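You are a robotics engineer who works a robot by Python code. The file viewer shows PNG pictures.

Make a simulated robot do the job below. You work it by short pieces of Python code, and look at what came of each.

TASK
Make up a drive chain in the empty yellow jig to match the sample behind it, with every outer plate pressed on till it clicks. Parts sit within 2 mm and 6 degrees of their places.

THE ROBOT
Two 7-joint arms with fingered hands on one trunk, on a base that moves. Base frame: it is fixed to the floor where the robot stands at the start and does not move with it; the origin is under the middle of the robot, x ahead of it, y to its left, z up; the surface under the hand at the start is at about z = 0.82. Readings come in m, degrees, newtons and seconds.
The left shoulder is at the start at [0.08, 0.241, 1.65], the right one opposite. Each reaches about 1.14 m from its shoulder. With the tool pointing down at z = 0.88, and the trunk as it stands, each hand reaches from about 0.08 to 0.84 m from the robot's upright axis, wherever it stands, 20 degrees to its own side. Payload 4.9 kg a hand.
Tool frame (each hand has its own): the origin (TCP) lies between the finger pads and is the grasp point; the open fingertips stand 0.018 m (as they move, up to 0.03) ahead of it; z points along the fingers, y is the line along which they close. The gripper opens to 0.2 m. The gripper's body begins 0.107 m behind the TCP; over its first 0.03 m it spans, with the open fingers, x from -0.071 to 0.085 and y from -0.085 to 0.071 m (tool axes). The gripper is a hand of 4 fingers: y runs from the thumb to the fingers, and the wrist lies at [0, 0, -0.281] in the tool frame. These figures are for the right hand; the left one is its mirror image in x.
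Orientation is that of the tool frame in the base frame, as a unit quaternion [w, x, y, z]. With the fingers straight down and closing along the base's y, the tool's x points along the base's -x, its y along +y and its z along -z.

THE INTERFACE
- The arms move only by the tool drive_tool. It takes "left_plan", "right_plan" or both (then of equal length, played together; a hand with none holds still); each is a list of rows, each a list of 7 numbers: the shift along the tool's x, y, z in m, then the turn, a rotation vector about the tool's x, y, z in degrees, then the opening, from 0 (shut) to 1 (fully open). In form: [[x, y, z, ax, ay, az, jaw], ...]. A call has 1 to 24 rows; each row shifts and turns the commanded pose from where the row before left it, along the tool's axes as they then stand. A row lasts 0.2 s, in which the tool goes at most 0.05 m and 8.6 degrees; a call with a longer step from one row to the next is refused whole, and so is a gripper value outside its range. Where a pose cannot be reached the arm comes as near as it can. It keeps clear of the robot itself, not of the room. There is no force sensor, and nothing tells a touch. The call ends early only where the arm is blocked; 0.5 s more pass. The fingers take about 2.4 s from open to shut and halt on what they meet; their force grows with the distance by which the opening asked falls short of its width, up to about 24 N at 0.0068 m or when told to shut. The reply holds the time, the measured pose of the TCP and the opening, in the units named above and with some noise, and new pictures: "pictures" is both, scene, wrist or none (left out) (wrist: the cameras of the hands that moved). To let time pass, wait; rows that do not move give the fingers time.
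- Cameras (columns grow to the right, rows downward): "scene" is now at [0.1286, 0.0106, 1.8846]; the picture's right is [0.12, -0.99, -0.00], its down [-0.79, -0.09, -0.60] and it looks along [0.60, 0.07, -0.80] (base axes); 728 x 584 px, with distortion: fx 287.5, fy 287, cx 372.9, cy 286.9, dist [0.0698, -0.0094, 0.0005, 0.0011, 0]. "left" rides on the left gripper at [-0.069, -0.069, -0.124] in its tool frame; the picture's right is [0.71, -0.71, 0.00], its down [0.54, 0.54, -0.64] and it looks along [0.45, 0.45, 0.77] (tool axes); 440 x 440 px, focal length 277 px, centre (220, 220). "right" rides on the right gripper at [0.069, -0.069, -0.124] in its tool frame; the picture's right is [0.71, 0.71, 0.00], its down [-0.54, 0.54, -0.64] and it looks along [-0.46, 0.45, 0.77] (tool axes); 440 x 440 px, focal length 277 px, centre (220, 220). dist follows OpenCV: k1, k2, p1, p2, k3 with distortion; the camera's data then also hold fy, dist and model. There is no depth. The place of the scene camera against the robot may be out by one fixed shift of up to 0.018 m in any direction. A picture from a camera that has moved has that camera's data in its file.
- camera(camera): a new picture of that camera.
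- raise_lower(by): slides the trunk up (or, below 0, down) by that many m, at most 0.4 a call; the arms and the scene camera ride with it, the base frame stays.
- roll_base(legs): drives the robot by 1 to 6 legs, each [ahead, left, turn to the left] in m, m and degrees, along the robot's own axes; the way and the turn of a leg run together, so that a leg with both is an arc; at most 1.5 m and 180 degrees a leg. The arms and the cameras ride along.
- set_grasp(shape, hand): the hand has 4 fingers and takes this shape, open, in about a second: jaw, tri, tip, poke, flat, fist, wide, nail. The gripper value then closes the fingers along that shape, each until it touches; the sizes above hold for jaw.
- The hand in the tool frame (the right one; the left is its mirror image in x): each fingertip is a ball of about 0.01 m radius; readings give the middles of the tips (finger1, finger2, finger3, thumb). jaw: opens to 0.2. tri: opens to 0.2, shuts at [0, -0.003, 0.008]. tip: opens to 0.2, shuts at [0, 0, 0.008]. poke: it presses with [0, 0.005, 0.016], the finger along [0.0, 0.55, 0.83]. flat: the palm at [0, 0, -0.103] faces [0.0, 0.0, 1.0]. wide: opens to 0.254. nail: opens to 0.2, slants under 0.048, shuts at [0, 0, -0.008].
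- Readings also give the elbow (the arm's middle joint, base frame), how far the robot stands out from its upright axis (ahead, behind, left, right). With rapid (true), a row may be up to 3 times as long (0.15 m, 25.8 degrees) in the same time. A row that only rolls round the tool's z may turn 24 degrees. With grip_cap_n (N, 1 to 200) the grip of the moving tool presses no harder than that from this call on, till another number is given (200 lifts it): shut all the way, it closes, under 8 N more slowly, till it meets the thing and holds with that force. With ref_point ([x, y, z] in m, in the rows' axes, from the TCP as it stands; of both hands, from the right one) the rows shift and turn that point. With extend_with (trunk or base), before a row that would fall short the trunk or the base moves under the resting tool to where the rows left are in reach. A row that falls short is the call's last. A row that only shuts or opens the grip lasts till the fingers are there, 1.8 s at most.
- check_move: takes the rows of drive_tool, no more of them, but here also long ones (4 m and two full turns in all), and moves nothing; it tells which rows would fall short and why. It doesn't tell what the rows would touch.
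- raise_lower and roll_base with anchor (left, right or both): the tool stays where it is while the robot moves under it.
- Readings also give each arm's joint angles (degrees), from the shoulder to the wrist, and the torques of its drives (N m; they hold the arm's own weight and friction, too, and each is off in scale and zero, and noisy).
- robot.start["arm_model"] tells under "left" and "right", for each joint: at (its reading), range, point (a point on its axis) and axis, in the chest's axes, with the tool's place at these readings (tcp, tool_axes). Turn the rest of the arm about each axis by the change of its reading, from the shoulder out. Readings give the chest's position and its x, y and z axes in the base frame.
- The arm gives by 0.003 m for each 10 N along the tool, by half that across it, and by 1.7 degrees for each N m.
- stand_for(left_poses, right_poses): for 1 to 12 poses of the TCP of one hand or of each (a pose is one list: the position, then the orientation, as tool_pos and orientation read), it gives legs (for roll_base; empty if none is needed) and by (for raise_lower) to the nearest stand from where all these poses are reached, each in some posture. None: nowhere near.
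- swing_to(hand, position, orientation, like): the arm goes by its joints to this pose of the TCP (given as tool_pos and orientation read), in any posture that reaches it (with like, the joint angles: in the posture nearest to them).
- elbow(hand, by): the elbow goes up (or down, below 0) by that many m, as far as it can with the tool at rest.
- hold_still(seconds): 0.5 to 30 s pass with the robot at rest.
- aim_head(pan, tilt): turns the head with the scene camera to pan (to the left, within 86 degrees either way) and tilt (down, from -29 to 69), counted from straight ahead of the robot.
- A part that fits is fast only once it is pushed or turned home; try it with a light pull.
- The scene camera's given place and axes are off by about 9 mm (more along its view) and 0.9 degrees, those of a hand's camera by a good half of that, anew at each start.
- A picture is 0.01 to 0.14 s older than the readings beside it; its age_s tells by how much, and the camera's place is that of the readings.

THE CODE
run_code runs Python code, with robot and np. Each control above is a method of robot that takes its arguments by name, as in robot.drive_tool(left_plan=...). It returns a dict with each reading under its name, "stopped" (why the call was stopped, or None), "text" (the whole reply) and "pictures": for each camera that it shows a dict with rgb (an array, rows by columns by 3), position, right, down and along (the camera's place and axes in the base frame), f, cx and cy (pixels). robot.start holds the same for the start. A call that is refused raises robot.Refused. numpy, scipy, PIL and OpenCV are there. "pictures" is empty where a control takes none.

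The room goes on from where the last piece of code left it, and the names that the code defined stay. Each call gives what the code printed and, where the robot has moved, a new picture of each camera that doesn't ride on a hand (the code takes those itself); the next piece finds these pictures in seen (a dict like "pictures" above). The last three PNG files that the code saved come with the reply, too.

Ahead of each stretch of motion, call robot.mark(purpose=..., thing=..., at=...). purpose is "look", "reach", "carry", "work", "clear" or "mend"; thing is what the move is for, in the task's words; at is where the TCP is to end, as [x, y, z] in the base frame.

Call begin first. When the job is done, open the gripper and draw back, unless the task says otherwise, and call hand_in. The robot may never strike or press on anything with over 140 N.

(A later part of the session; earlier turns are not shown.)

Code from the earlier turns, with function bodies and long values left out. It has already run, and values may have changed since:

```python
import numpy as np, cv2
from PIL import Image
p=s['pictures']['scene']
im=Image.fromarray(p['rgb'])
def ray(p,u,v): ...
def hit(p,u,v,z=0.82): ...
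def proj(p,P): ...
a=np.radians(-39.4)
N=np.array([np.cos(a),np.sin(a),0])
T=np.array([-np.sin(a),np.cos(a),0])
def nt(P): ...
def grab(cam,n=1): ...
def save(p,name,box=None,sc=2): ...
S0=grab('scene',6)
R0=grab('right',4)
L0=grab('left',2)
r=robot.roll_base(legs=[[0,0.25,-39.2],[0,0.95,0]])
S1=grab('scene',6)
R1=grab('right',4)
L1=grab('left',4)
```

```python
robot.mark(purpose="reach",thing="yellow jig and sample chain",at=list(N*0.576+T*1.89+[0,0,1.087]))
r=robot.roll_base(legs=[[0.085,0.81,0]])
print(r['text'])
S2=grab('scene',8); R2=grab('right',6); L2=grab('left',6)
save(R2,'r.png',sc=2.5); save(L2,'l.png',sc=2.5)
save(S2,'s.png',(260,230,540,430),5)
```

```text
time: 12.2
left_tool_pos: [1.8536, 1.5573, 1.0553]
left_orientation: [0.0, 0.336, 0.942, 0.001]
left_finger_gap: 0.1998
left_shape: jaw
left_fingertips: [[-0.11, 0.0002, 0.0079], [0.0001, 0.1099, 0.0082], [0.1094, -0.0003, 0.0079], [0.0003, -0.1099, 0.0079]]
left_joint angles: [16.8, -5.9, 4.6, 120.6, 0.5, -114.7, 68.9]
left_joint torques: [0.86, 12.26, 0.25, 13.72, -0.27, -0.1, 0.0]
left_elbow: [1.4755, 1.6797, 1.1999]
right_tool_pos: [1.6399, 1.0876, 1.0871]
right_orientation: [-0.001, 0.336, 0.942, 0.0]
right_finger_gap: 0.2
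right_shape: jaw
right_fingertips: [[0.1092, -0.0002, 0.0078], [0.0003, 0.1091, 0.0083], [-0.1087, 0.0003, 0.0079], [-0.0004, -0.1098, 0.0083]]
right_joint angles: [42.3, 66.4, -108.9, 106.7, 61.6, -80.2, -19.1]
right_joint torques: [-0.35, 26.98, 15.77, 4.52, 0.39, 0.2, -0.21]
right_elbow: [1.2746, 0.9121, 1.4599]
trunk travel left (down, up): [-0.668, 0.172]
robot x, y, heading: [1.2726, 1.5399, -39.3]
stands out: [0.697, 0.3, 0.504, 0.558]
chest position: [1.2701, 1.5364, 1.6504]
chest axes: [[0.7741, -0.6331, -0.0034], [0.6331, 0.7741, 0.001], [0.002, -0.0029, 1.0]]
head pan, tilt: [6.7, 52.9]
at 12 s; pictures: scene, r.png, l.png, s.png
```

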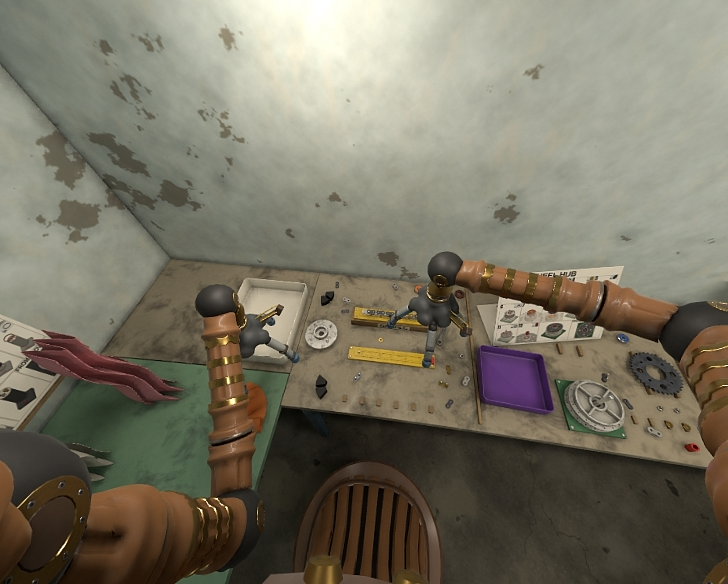

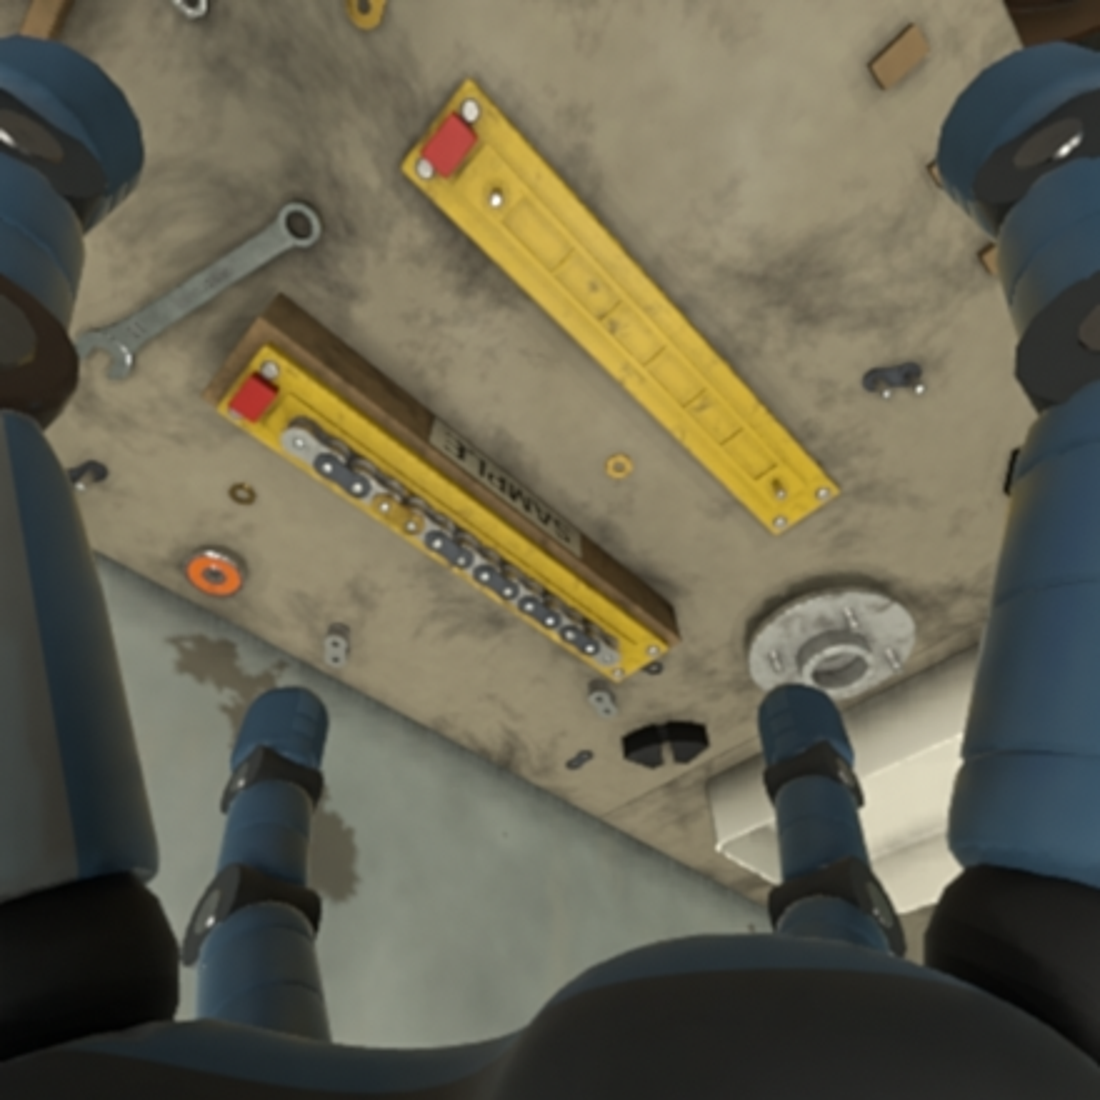

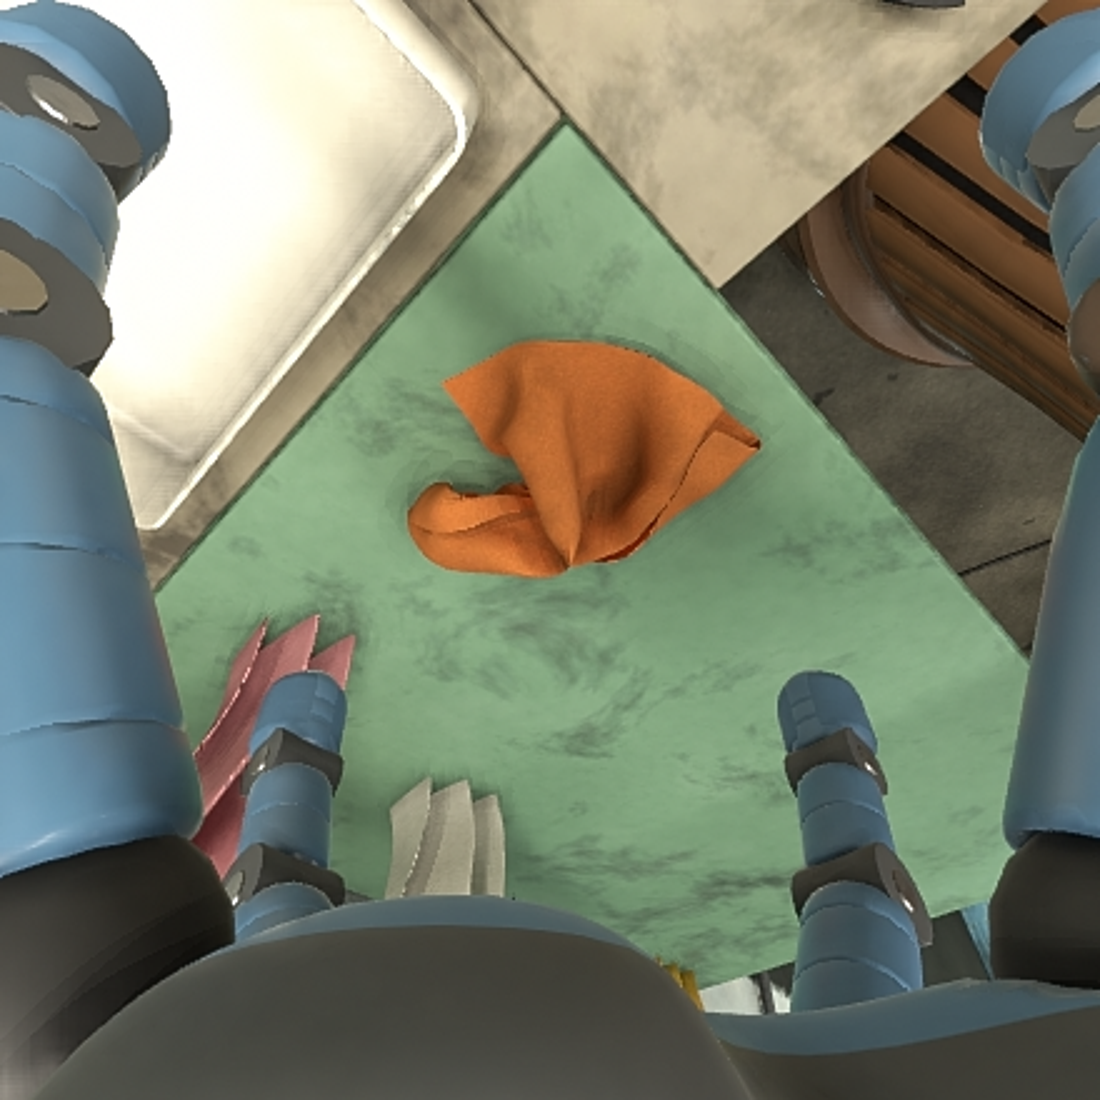

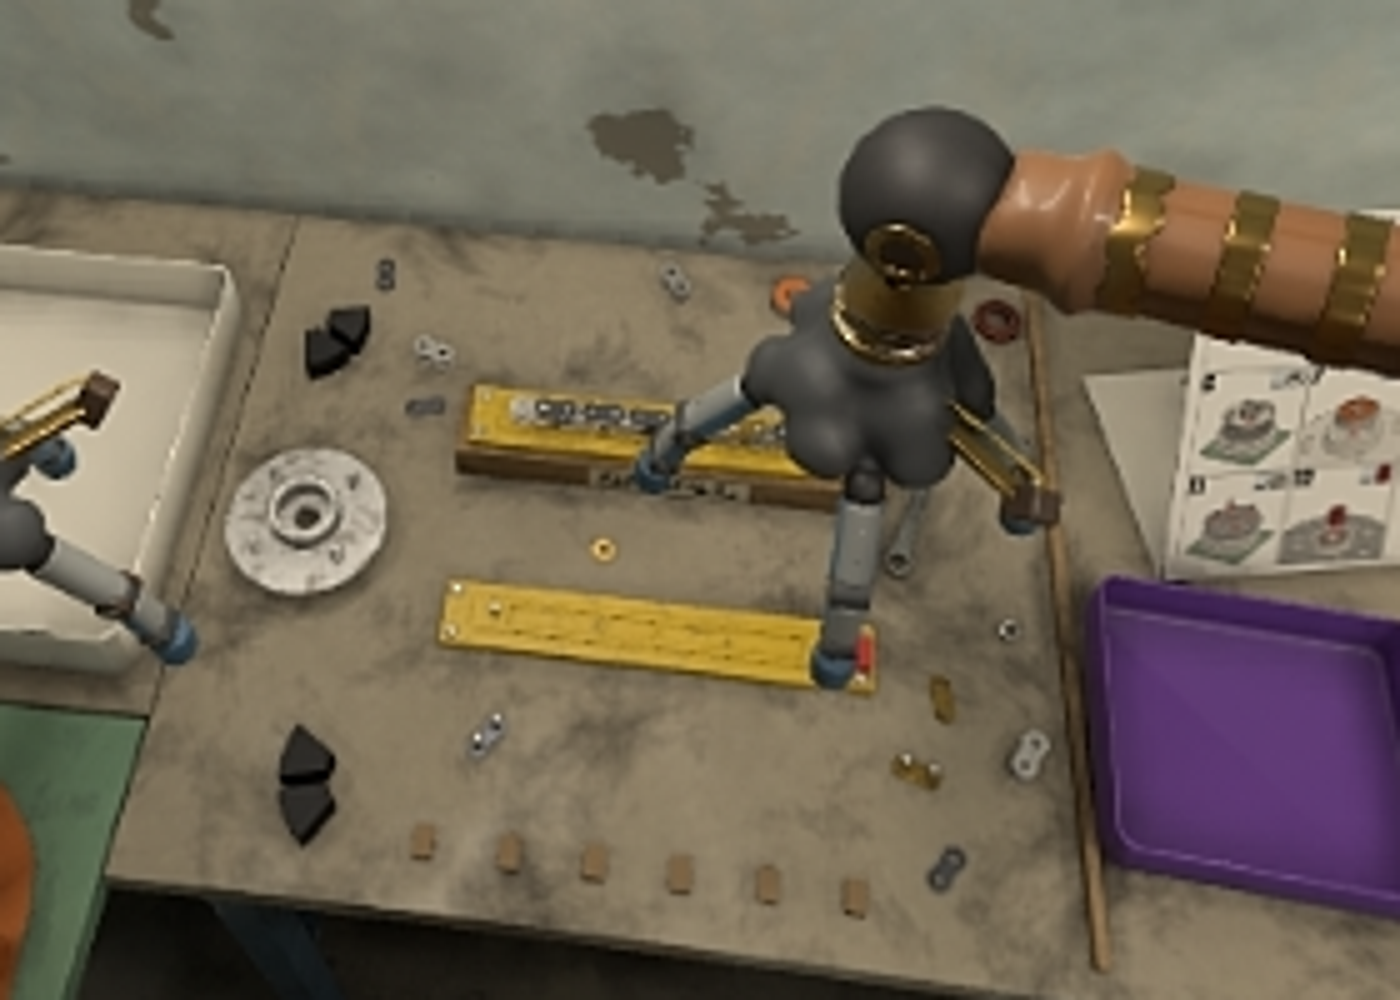

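```python
def W(n,t,z): return N*n+T*t+np.array([0,0,z])
def ortho(p,n0,n1,t0,t1,z=0.82,res=0.0005,grid=0.05):
    ns=np.arange(n1,n0,-res); ts=np.arange(t1,t0,-res)
    tt,nn=np.meshgrid(ts,ns)
    P=nn[...,None]*N+tt[...,None]*T+np.array([0,0,z])-np.array(p['position'])
    x=P@np.array(p['right']); y=P@np.array(p['down']); w=P@np.array(p['along'])
    ok=w>0.01; x=x/w; y=y/w
    d=np.array(p.get('dist',np.zeros(5)),float); r2=x*x+y*y; k=1+d[0]*r2+d[1]*r2*r2
    xd=x*k+2*d[2]*x*y+d[3]*(r2+2*x*x); yd=y*k+d[2]*(r2+2*y*y)+2*d[3]*x*y
    u=(xd*p['f']+p['cx']).astype(np.float32); v=(yd*p.get('fy',p['f'])+p['cy']).astype(np.float32)
    u[~ok|(r2>4)]=-10
    o=cv2.remap(p['rgb'],u,v,cv2.INTER_CUBIC)
    if grid:
        for n in np.arange(np.ceil(n0/grid)*grid,n1,grid):
            j=int(round((n1-n)/res)); cv2.line(o,(0,j),(12,j),(0,255,255),1); cv2.putText(o,'%.3f'%n,(14,j+4),0,0.4,(0,255,255),1)
            for t in np.arange(np.ceil(t0/grid)*grid,t1,grid):
                i=int(round((t1-t)/res)); cv2.drawMarker(o,(i,j),(0,255,255),0,5,1)
        for t in np.arange(np.ceil(t0/grid)*grid,t1,grid):
            i=int(round((t1-t)/res)); cv2.line(o,(i,0),(i,12),(0,255,255),1); cv2.putText(o,'%.3f'%t,(i-18,24),0,0.4,(0,255,255),1)
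    return o
def sv(a,name): Image.fromarray(a).save(name)
sv(ortho(R2,0.37,1.0,1.7,2.42,res=0.0006),'a.png')
sv(ortho(S2,0.37,1.0,1.7,2.42,res=0.0006),'b.png')
save(R2,'c.png',(80,120,290,290),6)
```

```text
at 12 s; pictures: a.png, b.png, c.png
```

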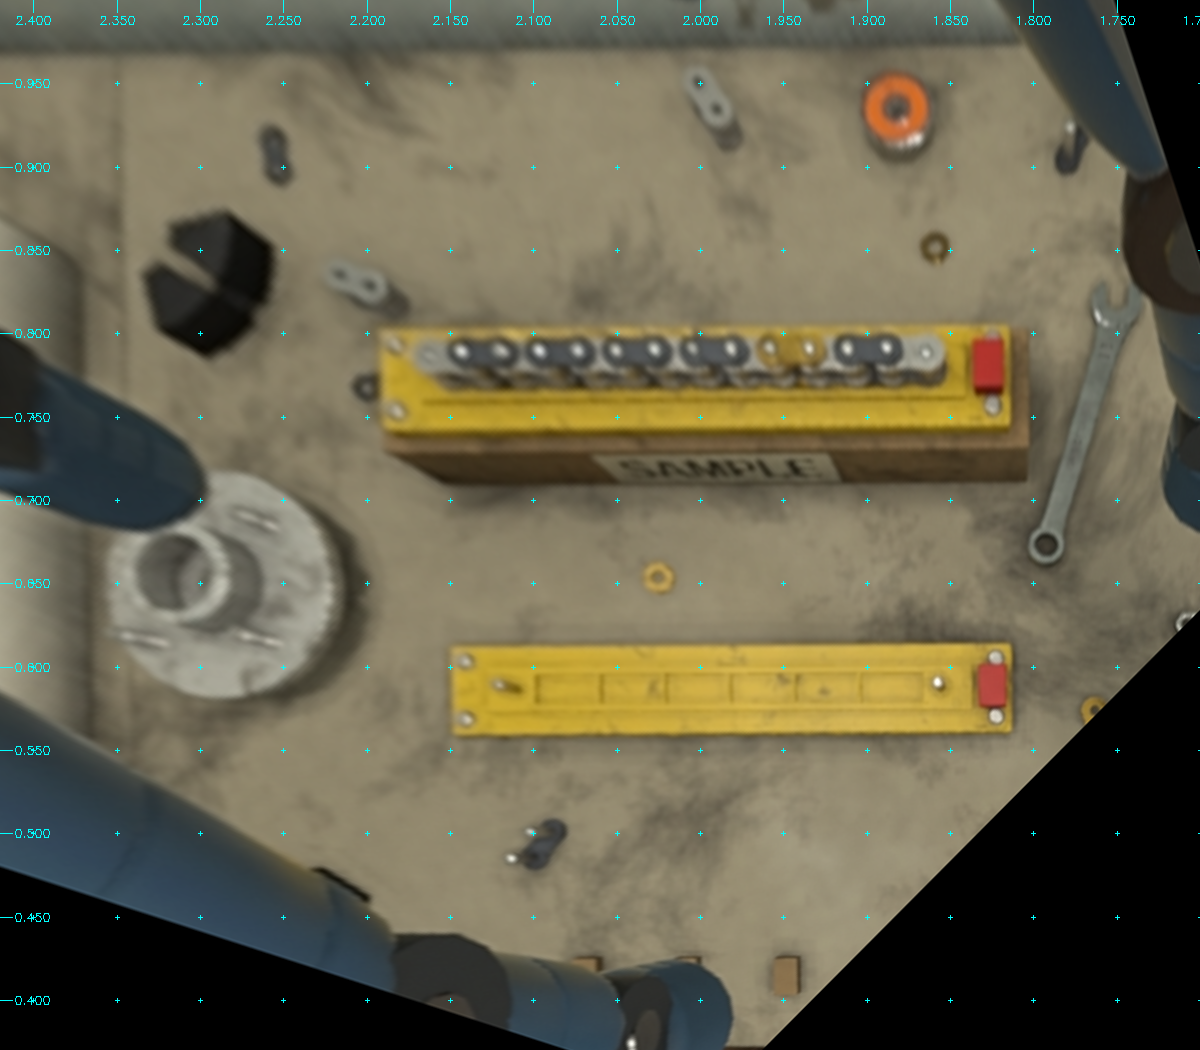

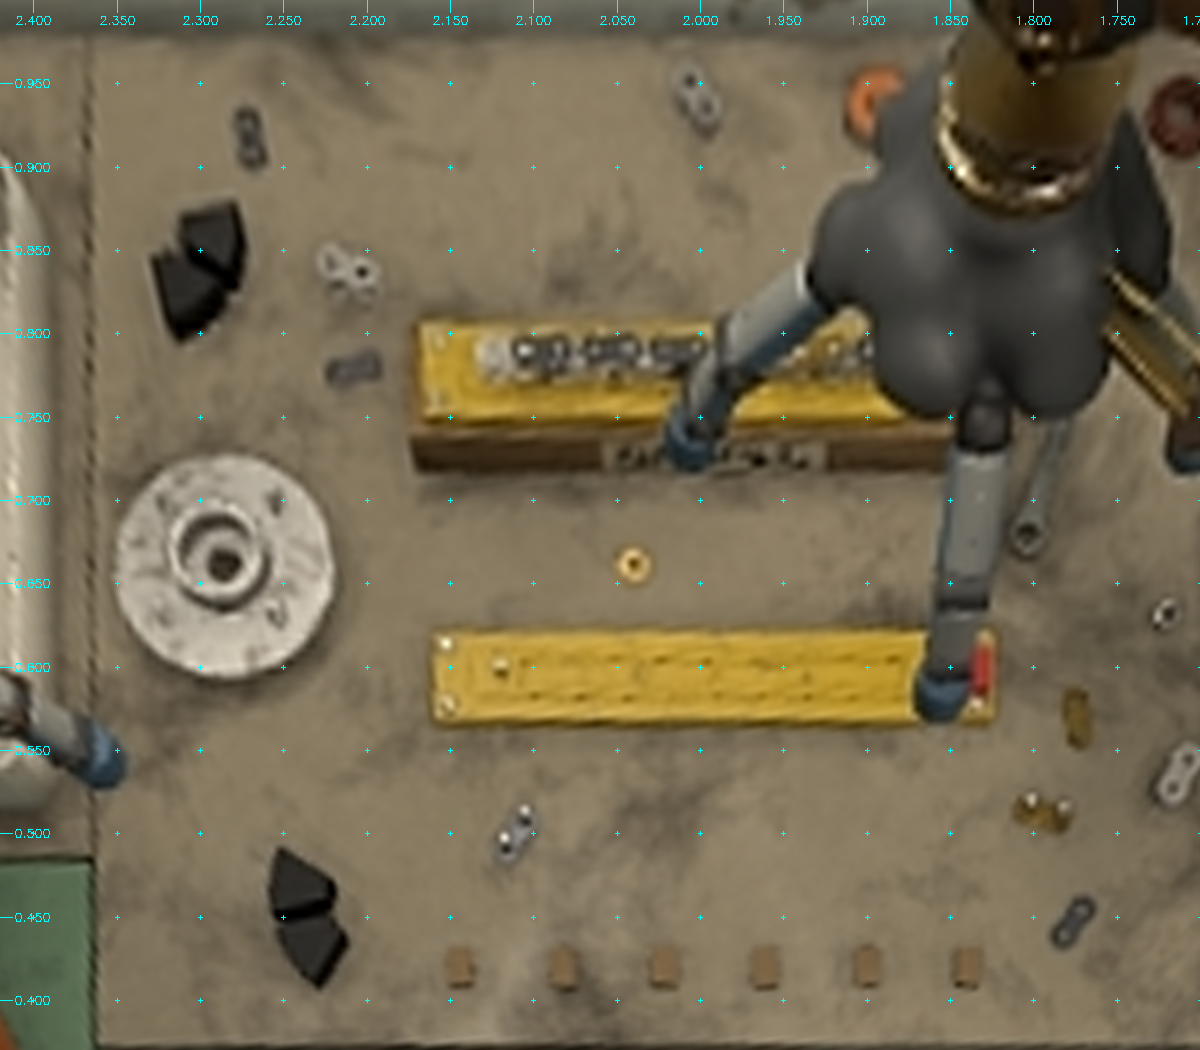

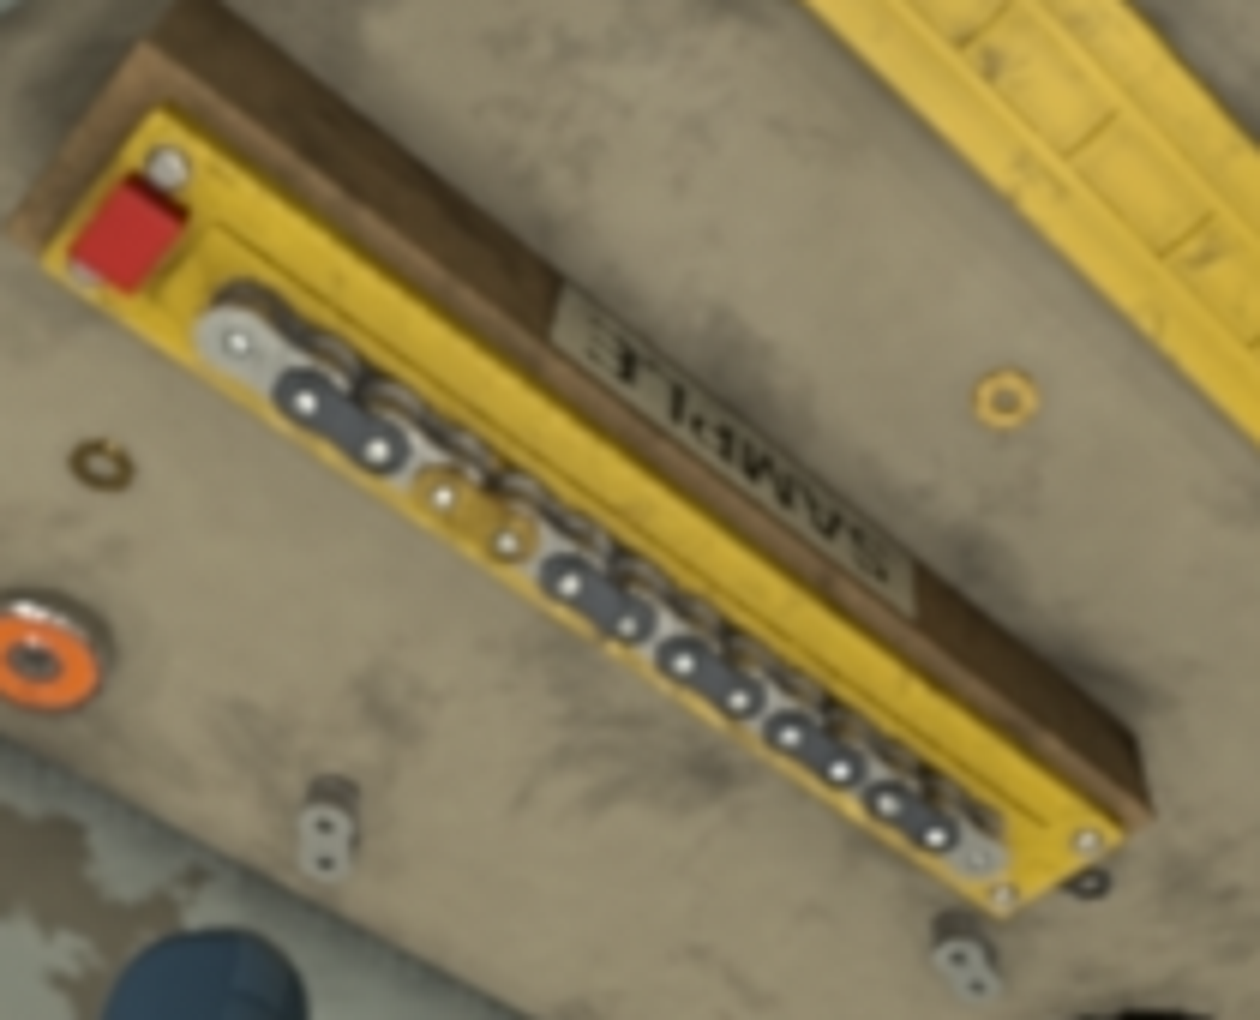

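```python
sv(ortho(R1,0.37,1.0,0.9,1.62,res=0.0006),'a.png')
sv(ortho(R0,0.37,1.0,0.35,1.07,res=0.0006),'b.png')
sv(ortho(S0,0.37,1.0,0.4,1.4,res=0.0008),'c.png')
```

```text
at 12 s; pictures: a.png, b.png, c.png
```

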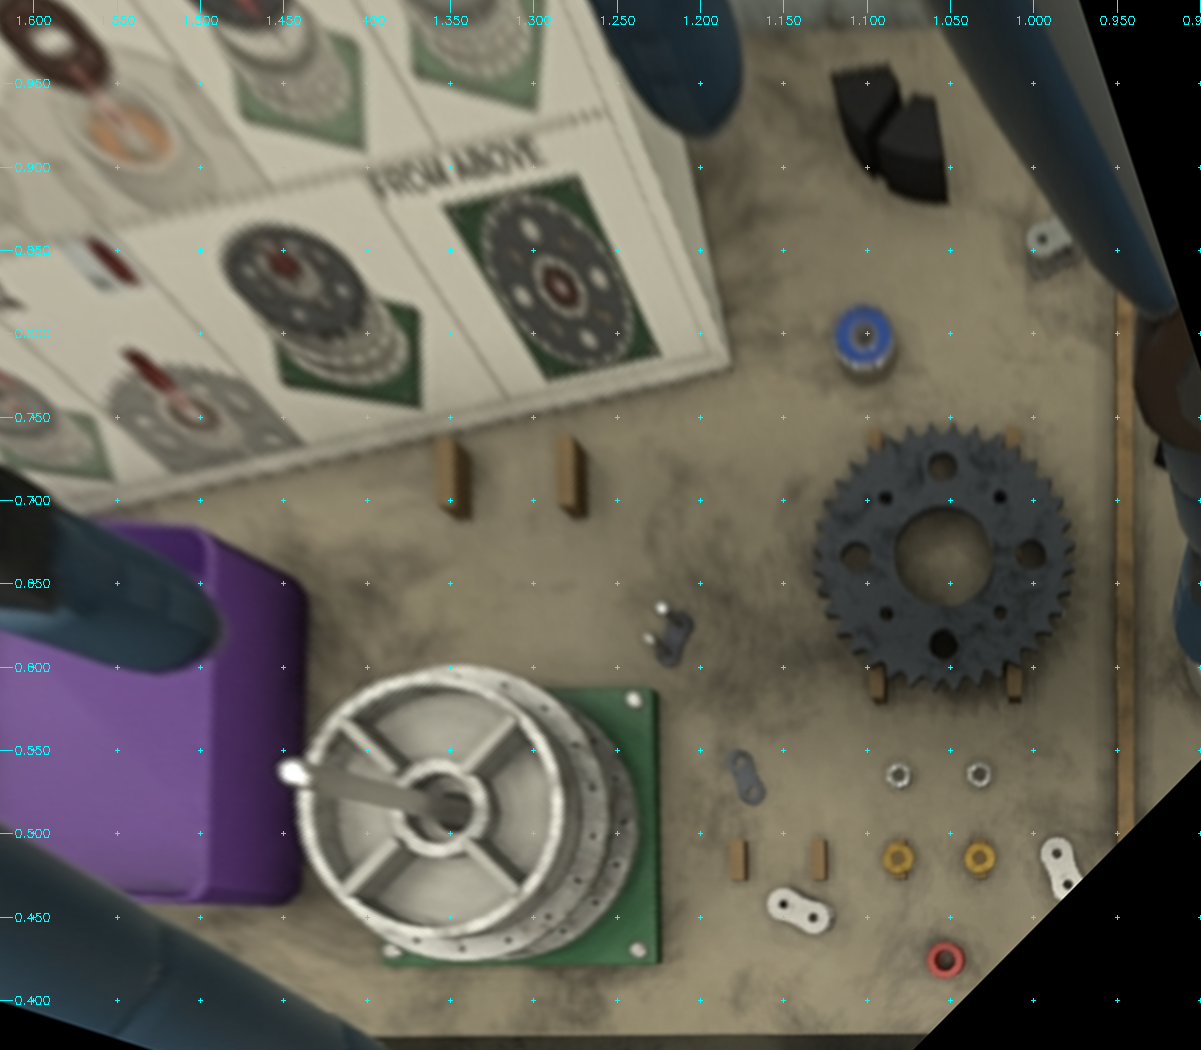

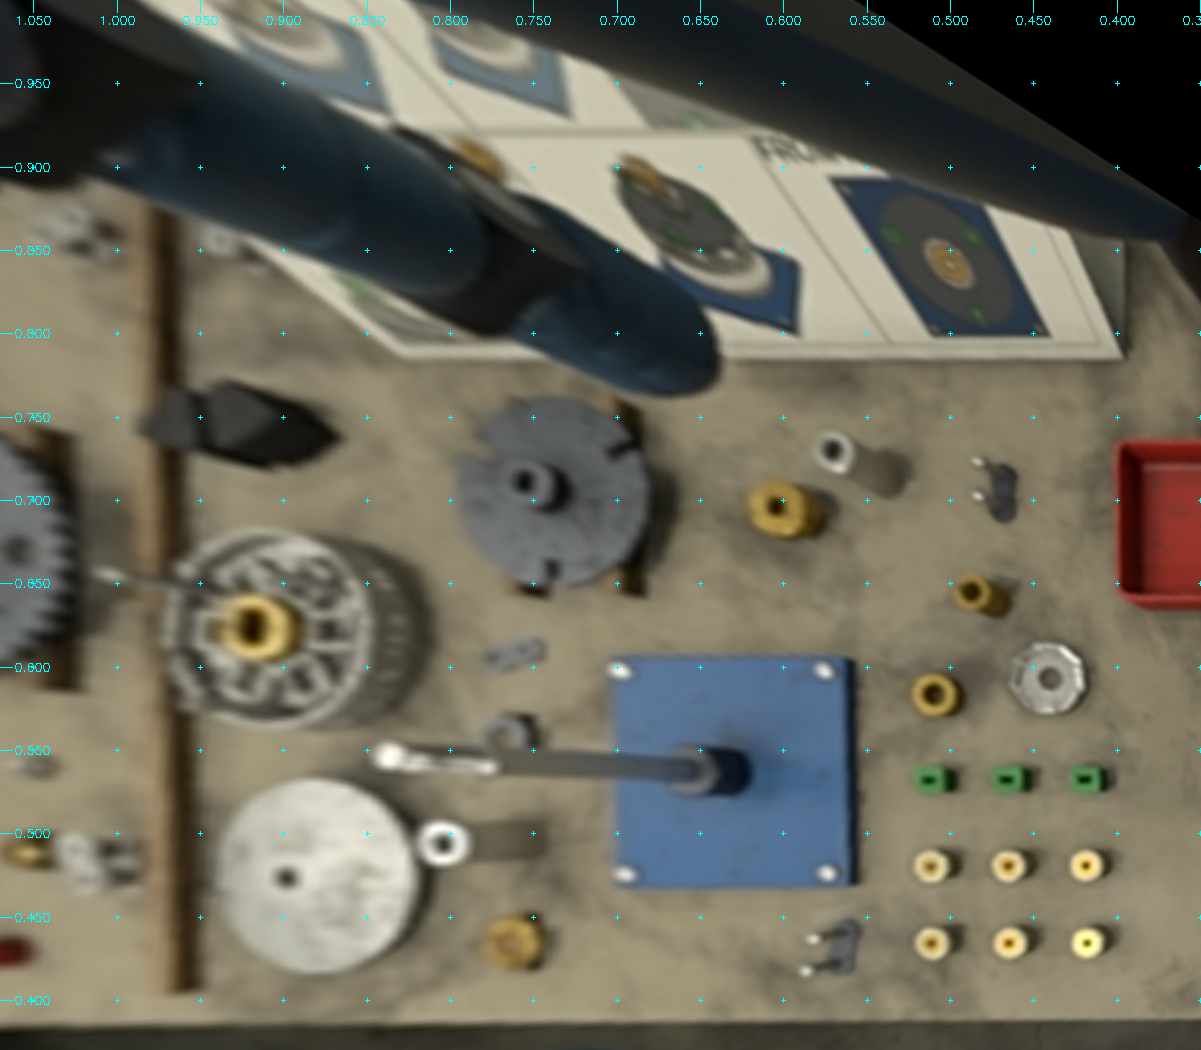

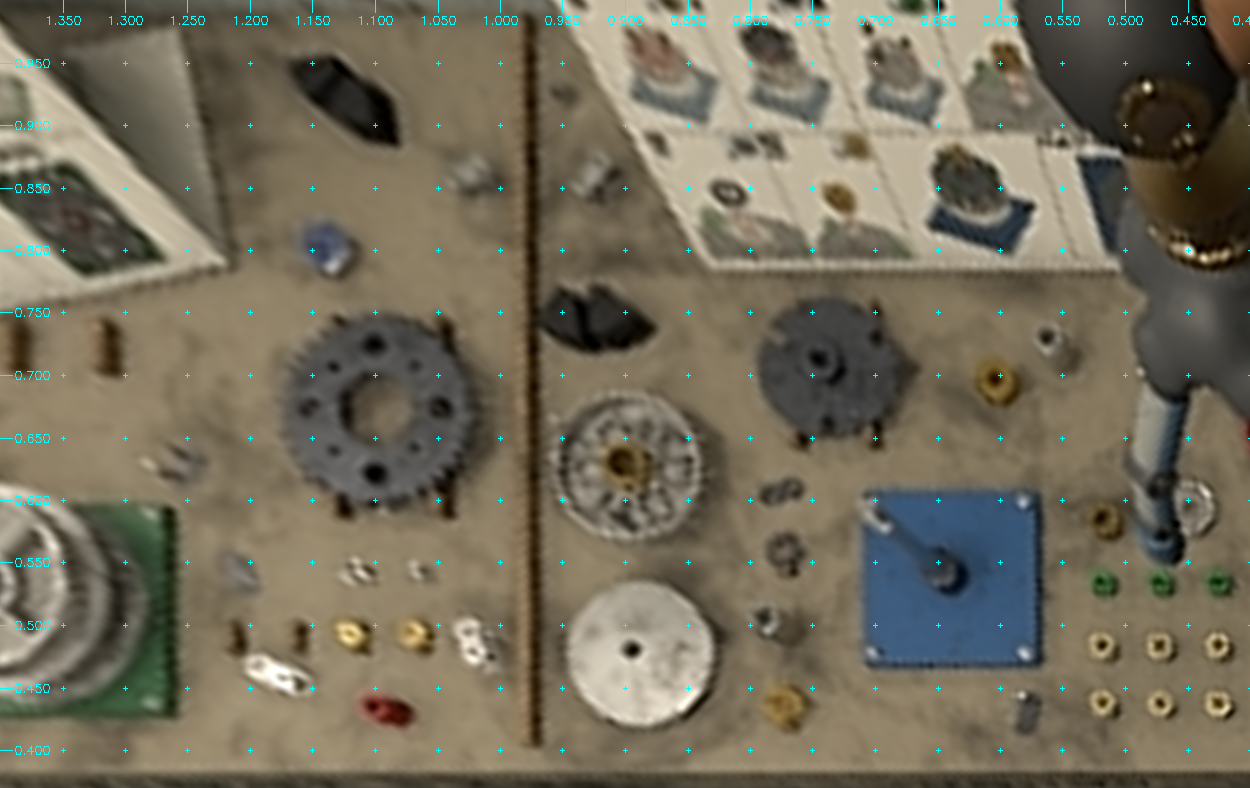

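```python
import time
def bright(p,g=0.5):
    q=dict(p); q['rgb']=(255*(p['rgb']/255.)**g).astype(np.uint8); return q
save(bright(S0,0.45),'a.png',(380,240,728,584),3.3)
save(bright(S1,0.45),'b.png',(480,200,728,500),4)
save(bright(S2,0.6),'c.png',(0,150,400,450),3)
```

```text
at 12 s; pictures: a.png, b.png, c.png
```

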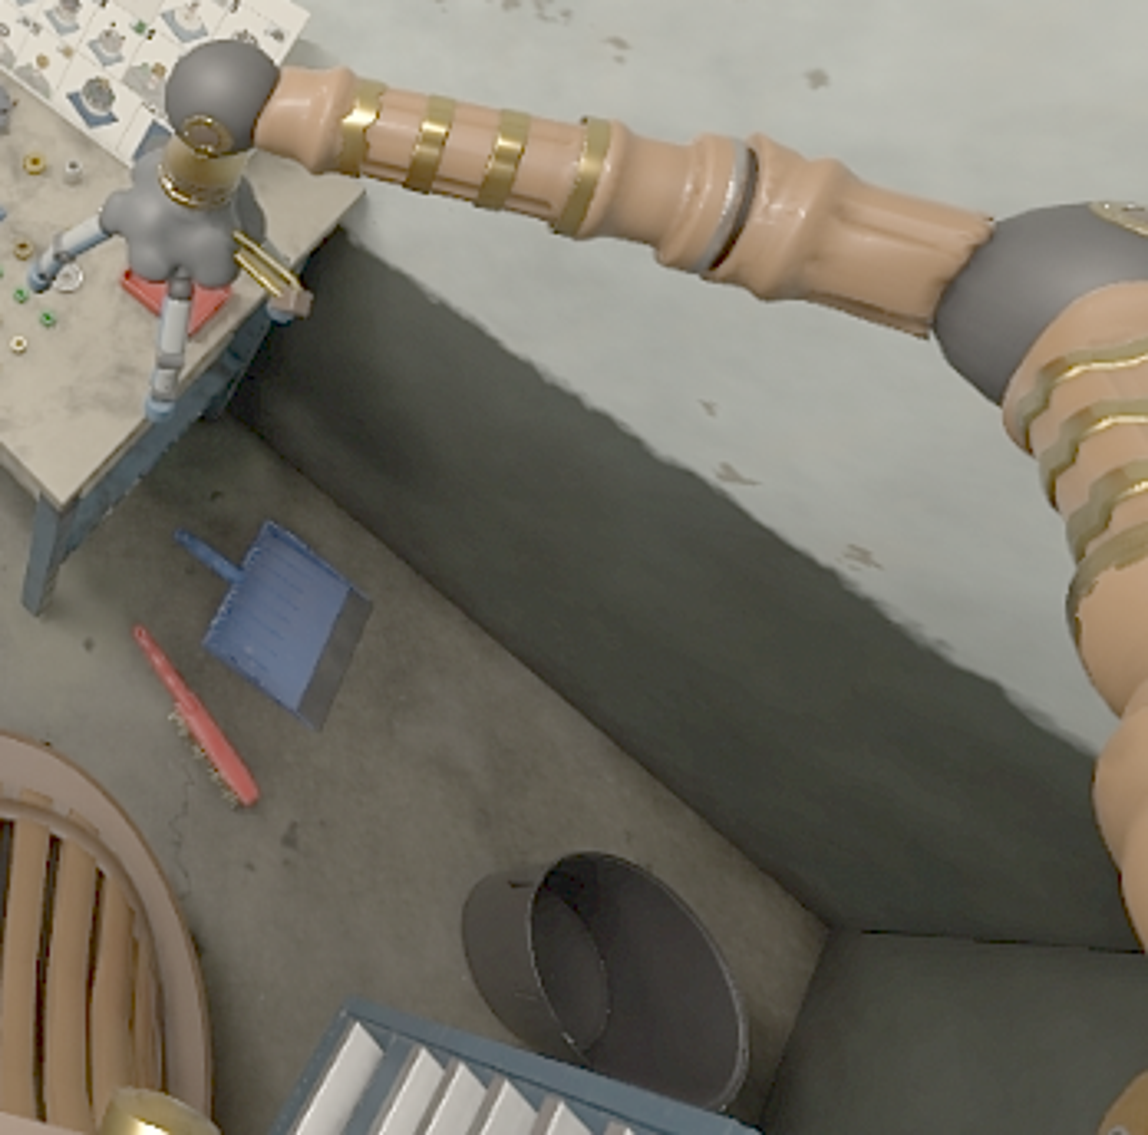

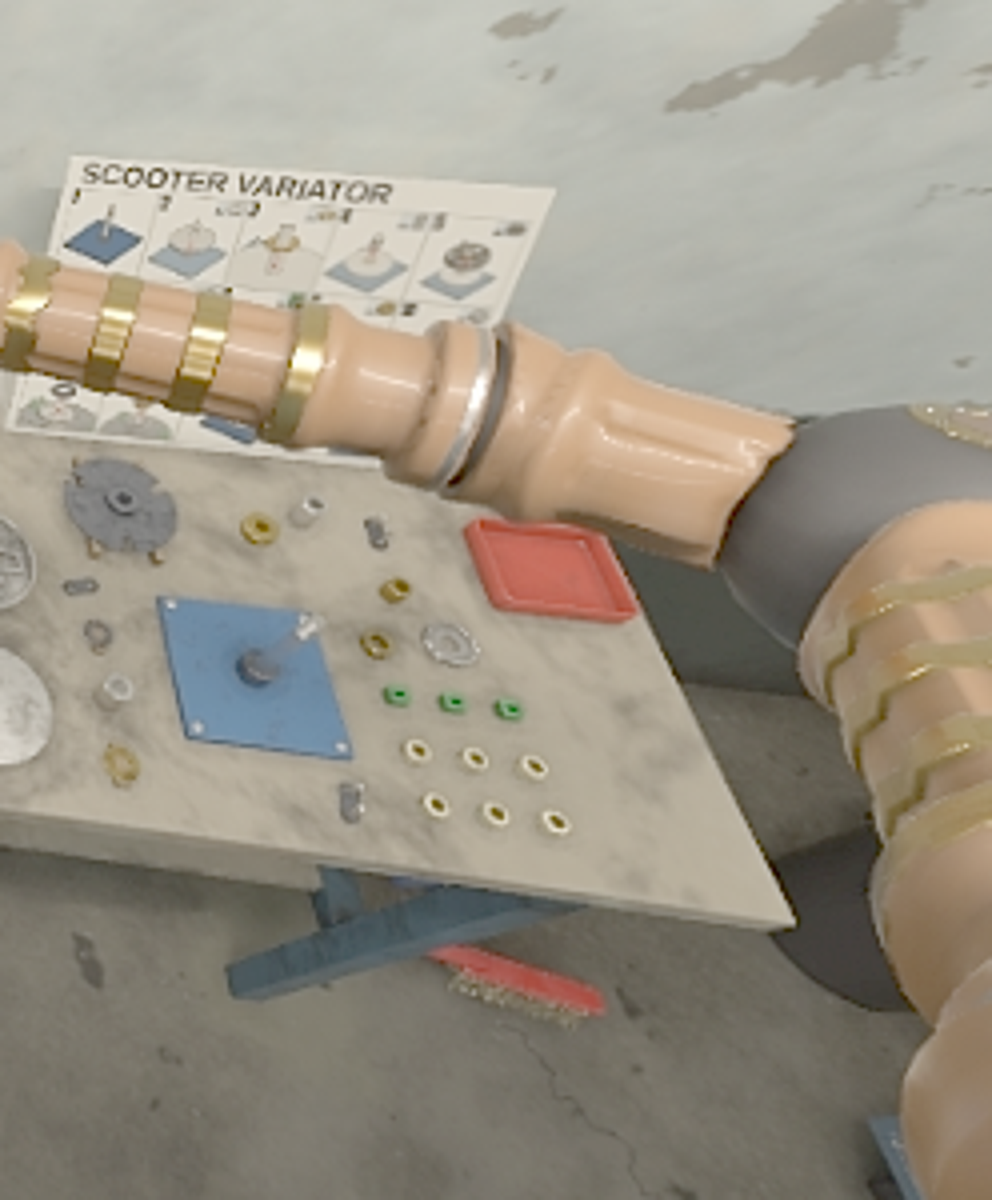

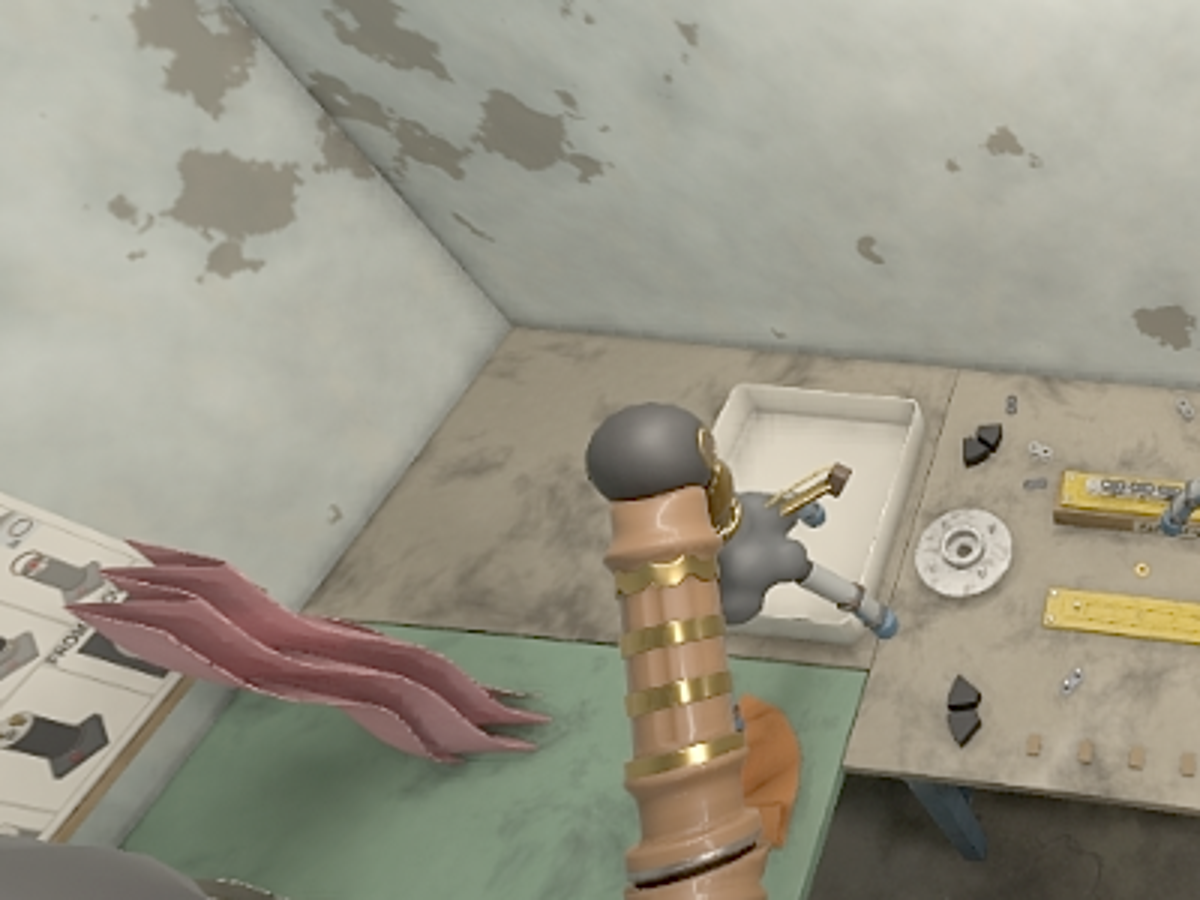

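```python
for x,y in [(230,408),(500,640),(830,930)]:
    print(nt(hit(S0,380+x/3.3,240+y/3.3,0)))
print(nt(hit(S0,380+365/3.3,240+188/3.3)))
print(robot.start['text'][:100])
print([m for m in dir(robot) if not m.startswith('_')])
```

```text
[0.9963 0.2814 0.    ]
[ 0.9952 -0.2892  0.    ]
[ 0.9866 -0.7851  0.    ]
[0.9854 0.2622 0.82  ]
time: 0.0
left_tool_pos: [0.4438, 0.3843, 1.0546]
left_orientation: [-0.002, 0.001, 1.0, 0.0]
left_f
['Refused', 'start']
at 12 s; pictures: none, as the robot has not moved
```

```python
robot.mark(purpose="reach",thing="pin links",at=list(W(0.51,1.79,0.83)))
r=robot.set_grasp(shape='nail',hand='right')
r=robot.set_grasp(shape='nail',hand='left')
print(r['text'])
S3=grab('scene',4); R3=grab('right',4); L3=grab('left',4)
save(R3,'r.png',sc=2); save(L3,'l.png',sc=2)
save(S3,'s.png',(180,230,520,430),4)
```

```text
time: 14.0
left_tool_pos: [1.8533, 1.5572, 1.0542]
left_orientation: [-0.001, 0.336, 0.942, 0.0]
left_finger_gap: 0.1998
left_shape: nail
left_fingertips: [[-0.1426, 0.0006, -0.01], [0.0001, 0.1099, 0.0082], [0.1428, -0.0001, -0.0101], [0.0003, -0.1099, 0.0079]]
left_joint angles: [16.8, -5.9, 4.6, 120.6, 0.5, -114.7, 68.9]
left_joint torques: [1.11, 12.51, 0.43, 13.38, -0.08, -0.16, -0.09]
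left_elbow: [1.4755, 1.6797, 1.1999]
right_tool_pos: [1.6413, 1.0876, 1.0864]
right_orientation: [-0.001, 0.336, 0.942, 0.0]
right_finger_gap: 0.1994
right_shape: nail
right_fingertips: [[0.1461, 0.0, -0.013], [0.0003, 0.1091, 0.0083], [-0.1462, 0.0009, -0.0133], [-0.0004, -0.1098, 0.0083]]
right_joint angles: [42.3, 66.4, -108.9, 106.7, 61.6, -80.2, -19.1]
right_joint torques: [-0.13, 27.53, 15.93, 4.72, 0.33, 0.12, -0.18]
right_elbow: [1.2746, 0.9121, 1.4599]
trunk travel left (down, up): [-0.668, 0.172]
robot x, y, heading: [1.2726, 1.54, -39.3]
stands out: [0.736, 0.3, 0.505, 0.557]
chest position: [1.2727, 1.5378, 1.6503]
chest axes: [[0.7741, -0.6331, -0.0034], [0.6331, 0.7741, 0.0001], [0.0025, -0.0023, 1.0]]
head pan, tilt: [6.7, 52.9]
at 14 s; pictures: scene, r.png, l.png, s.png
```

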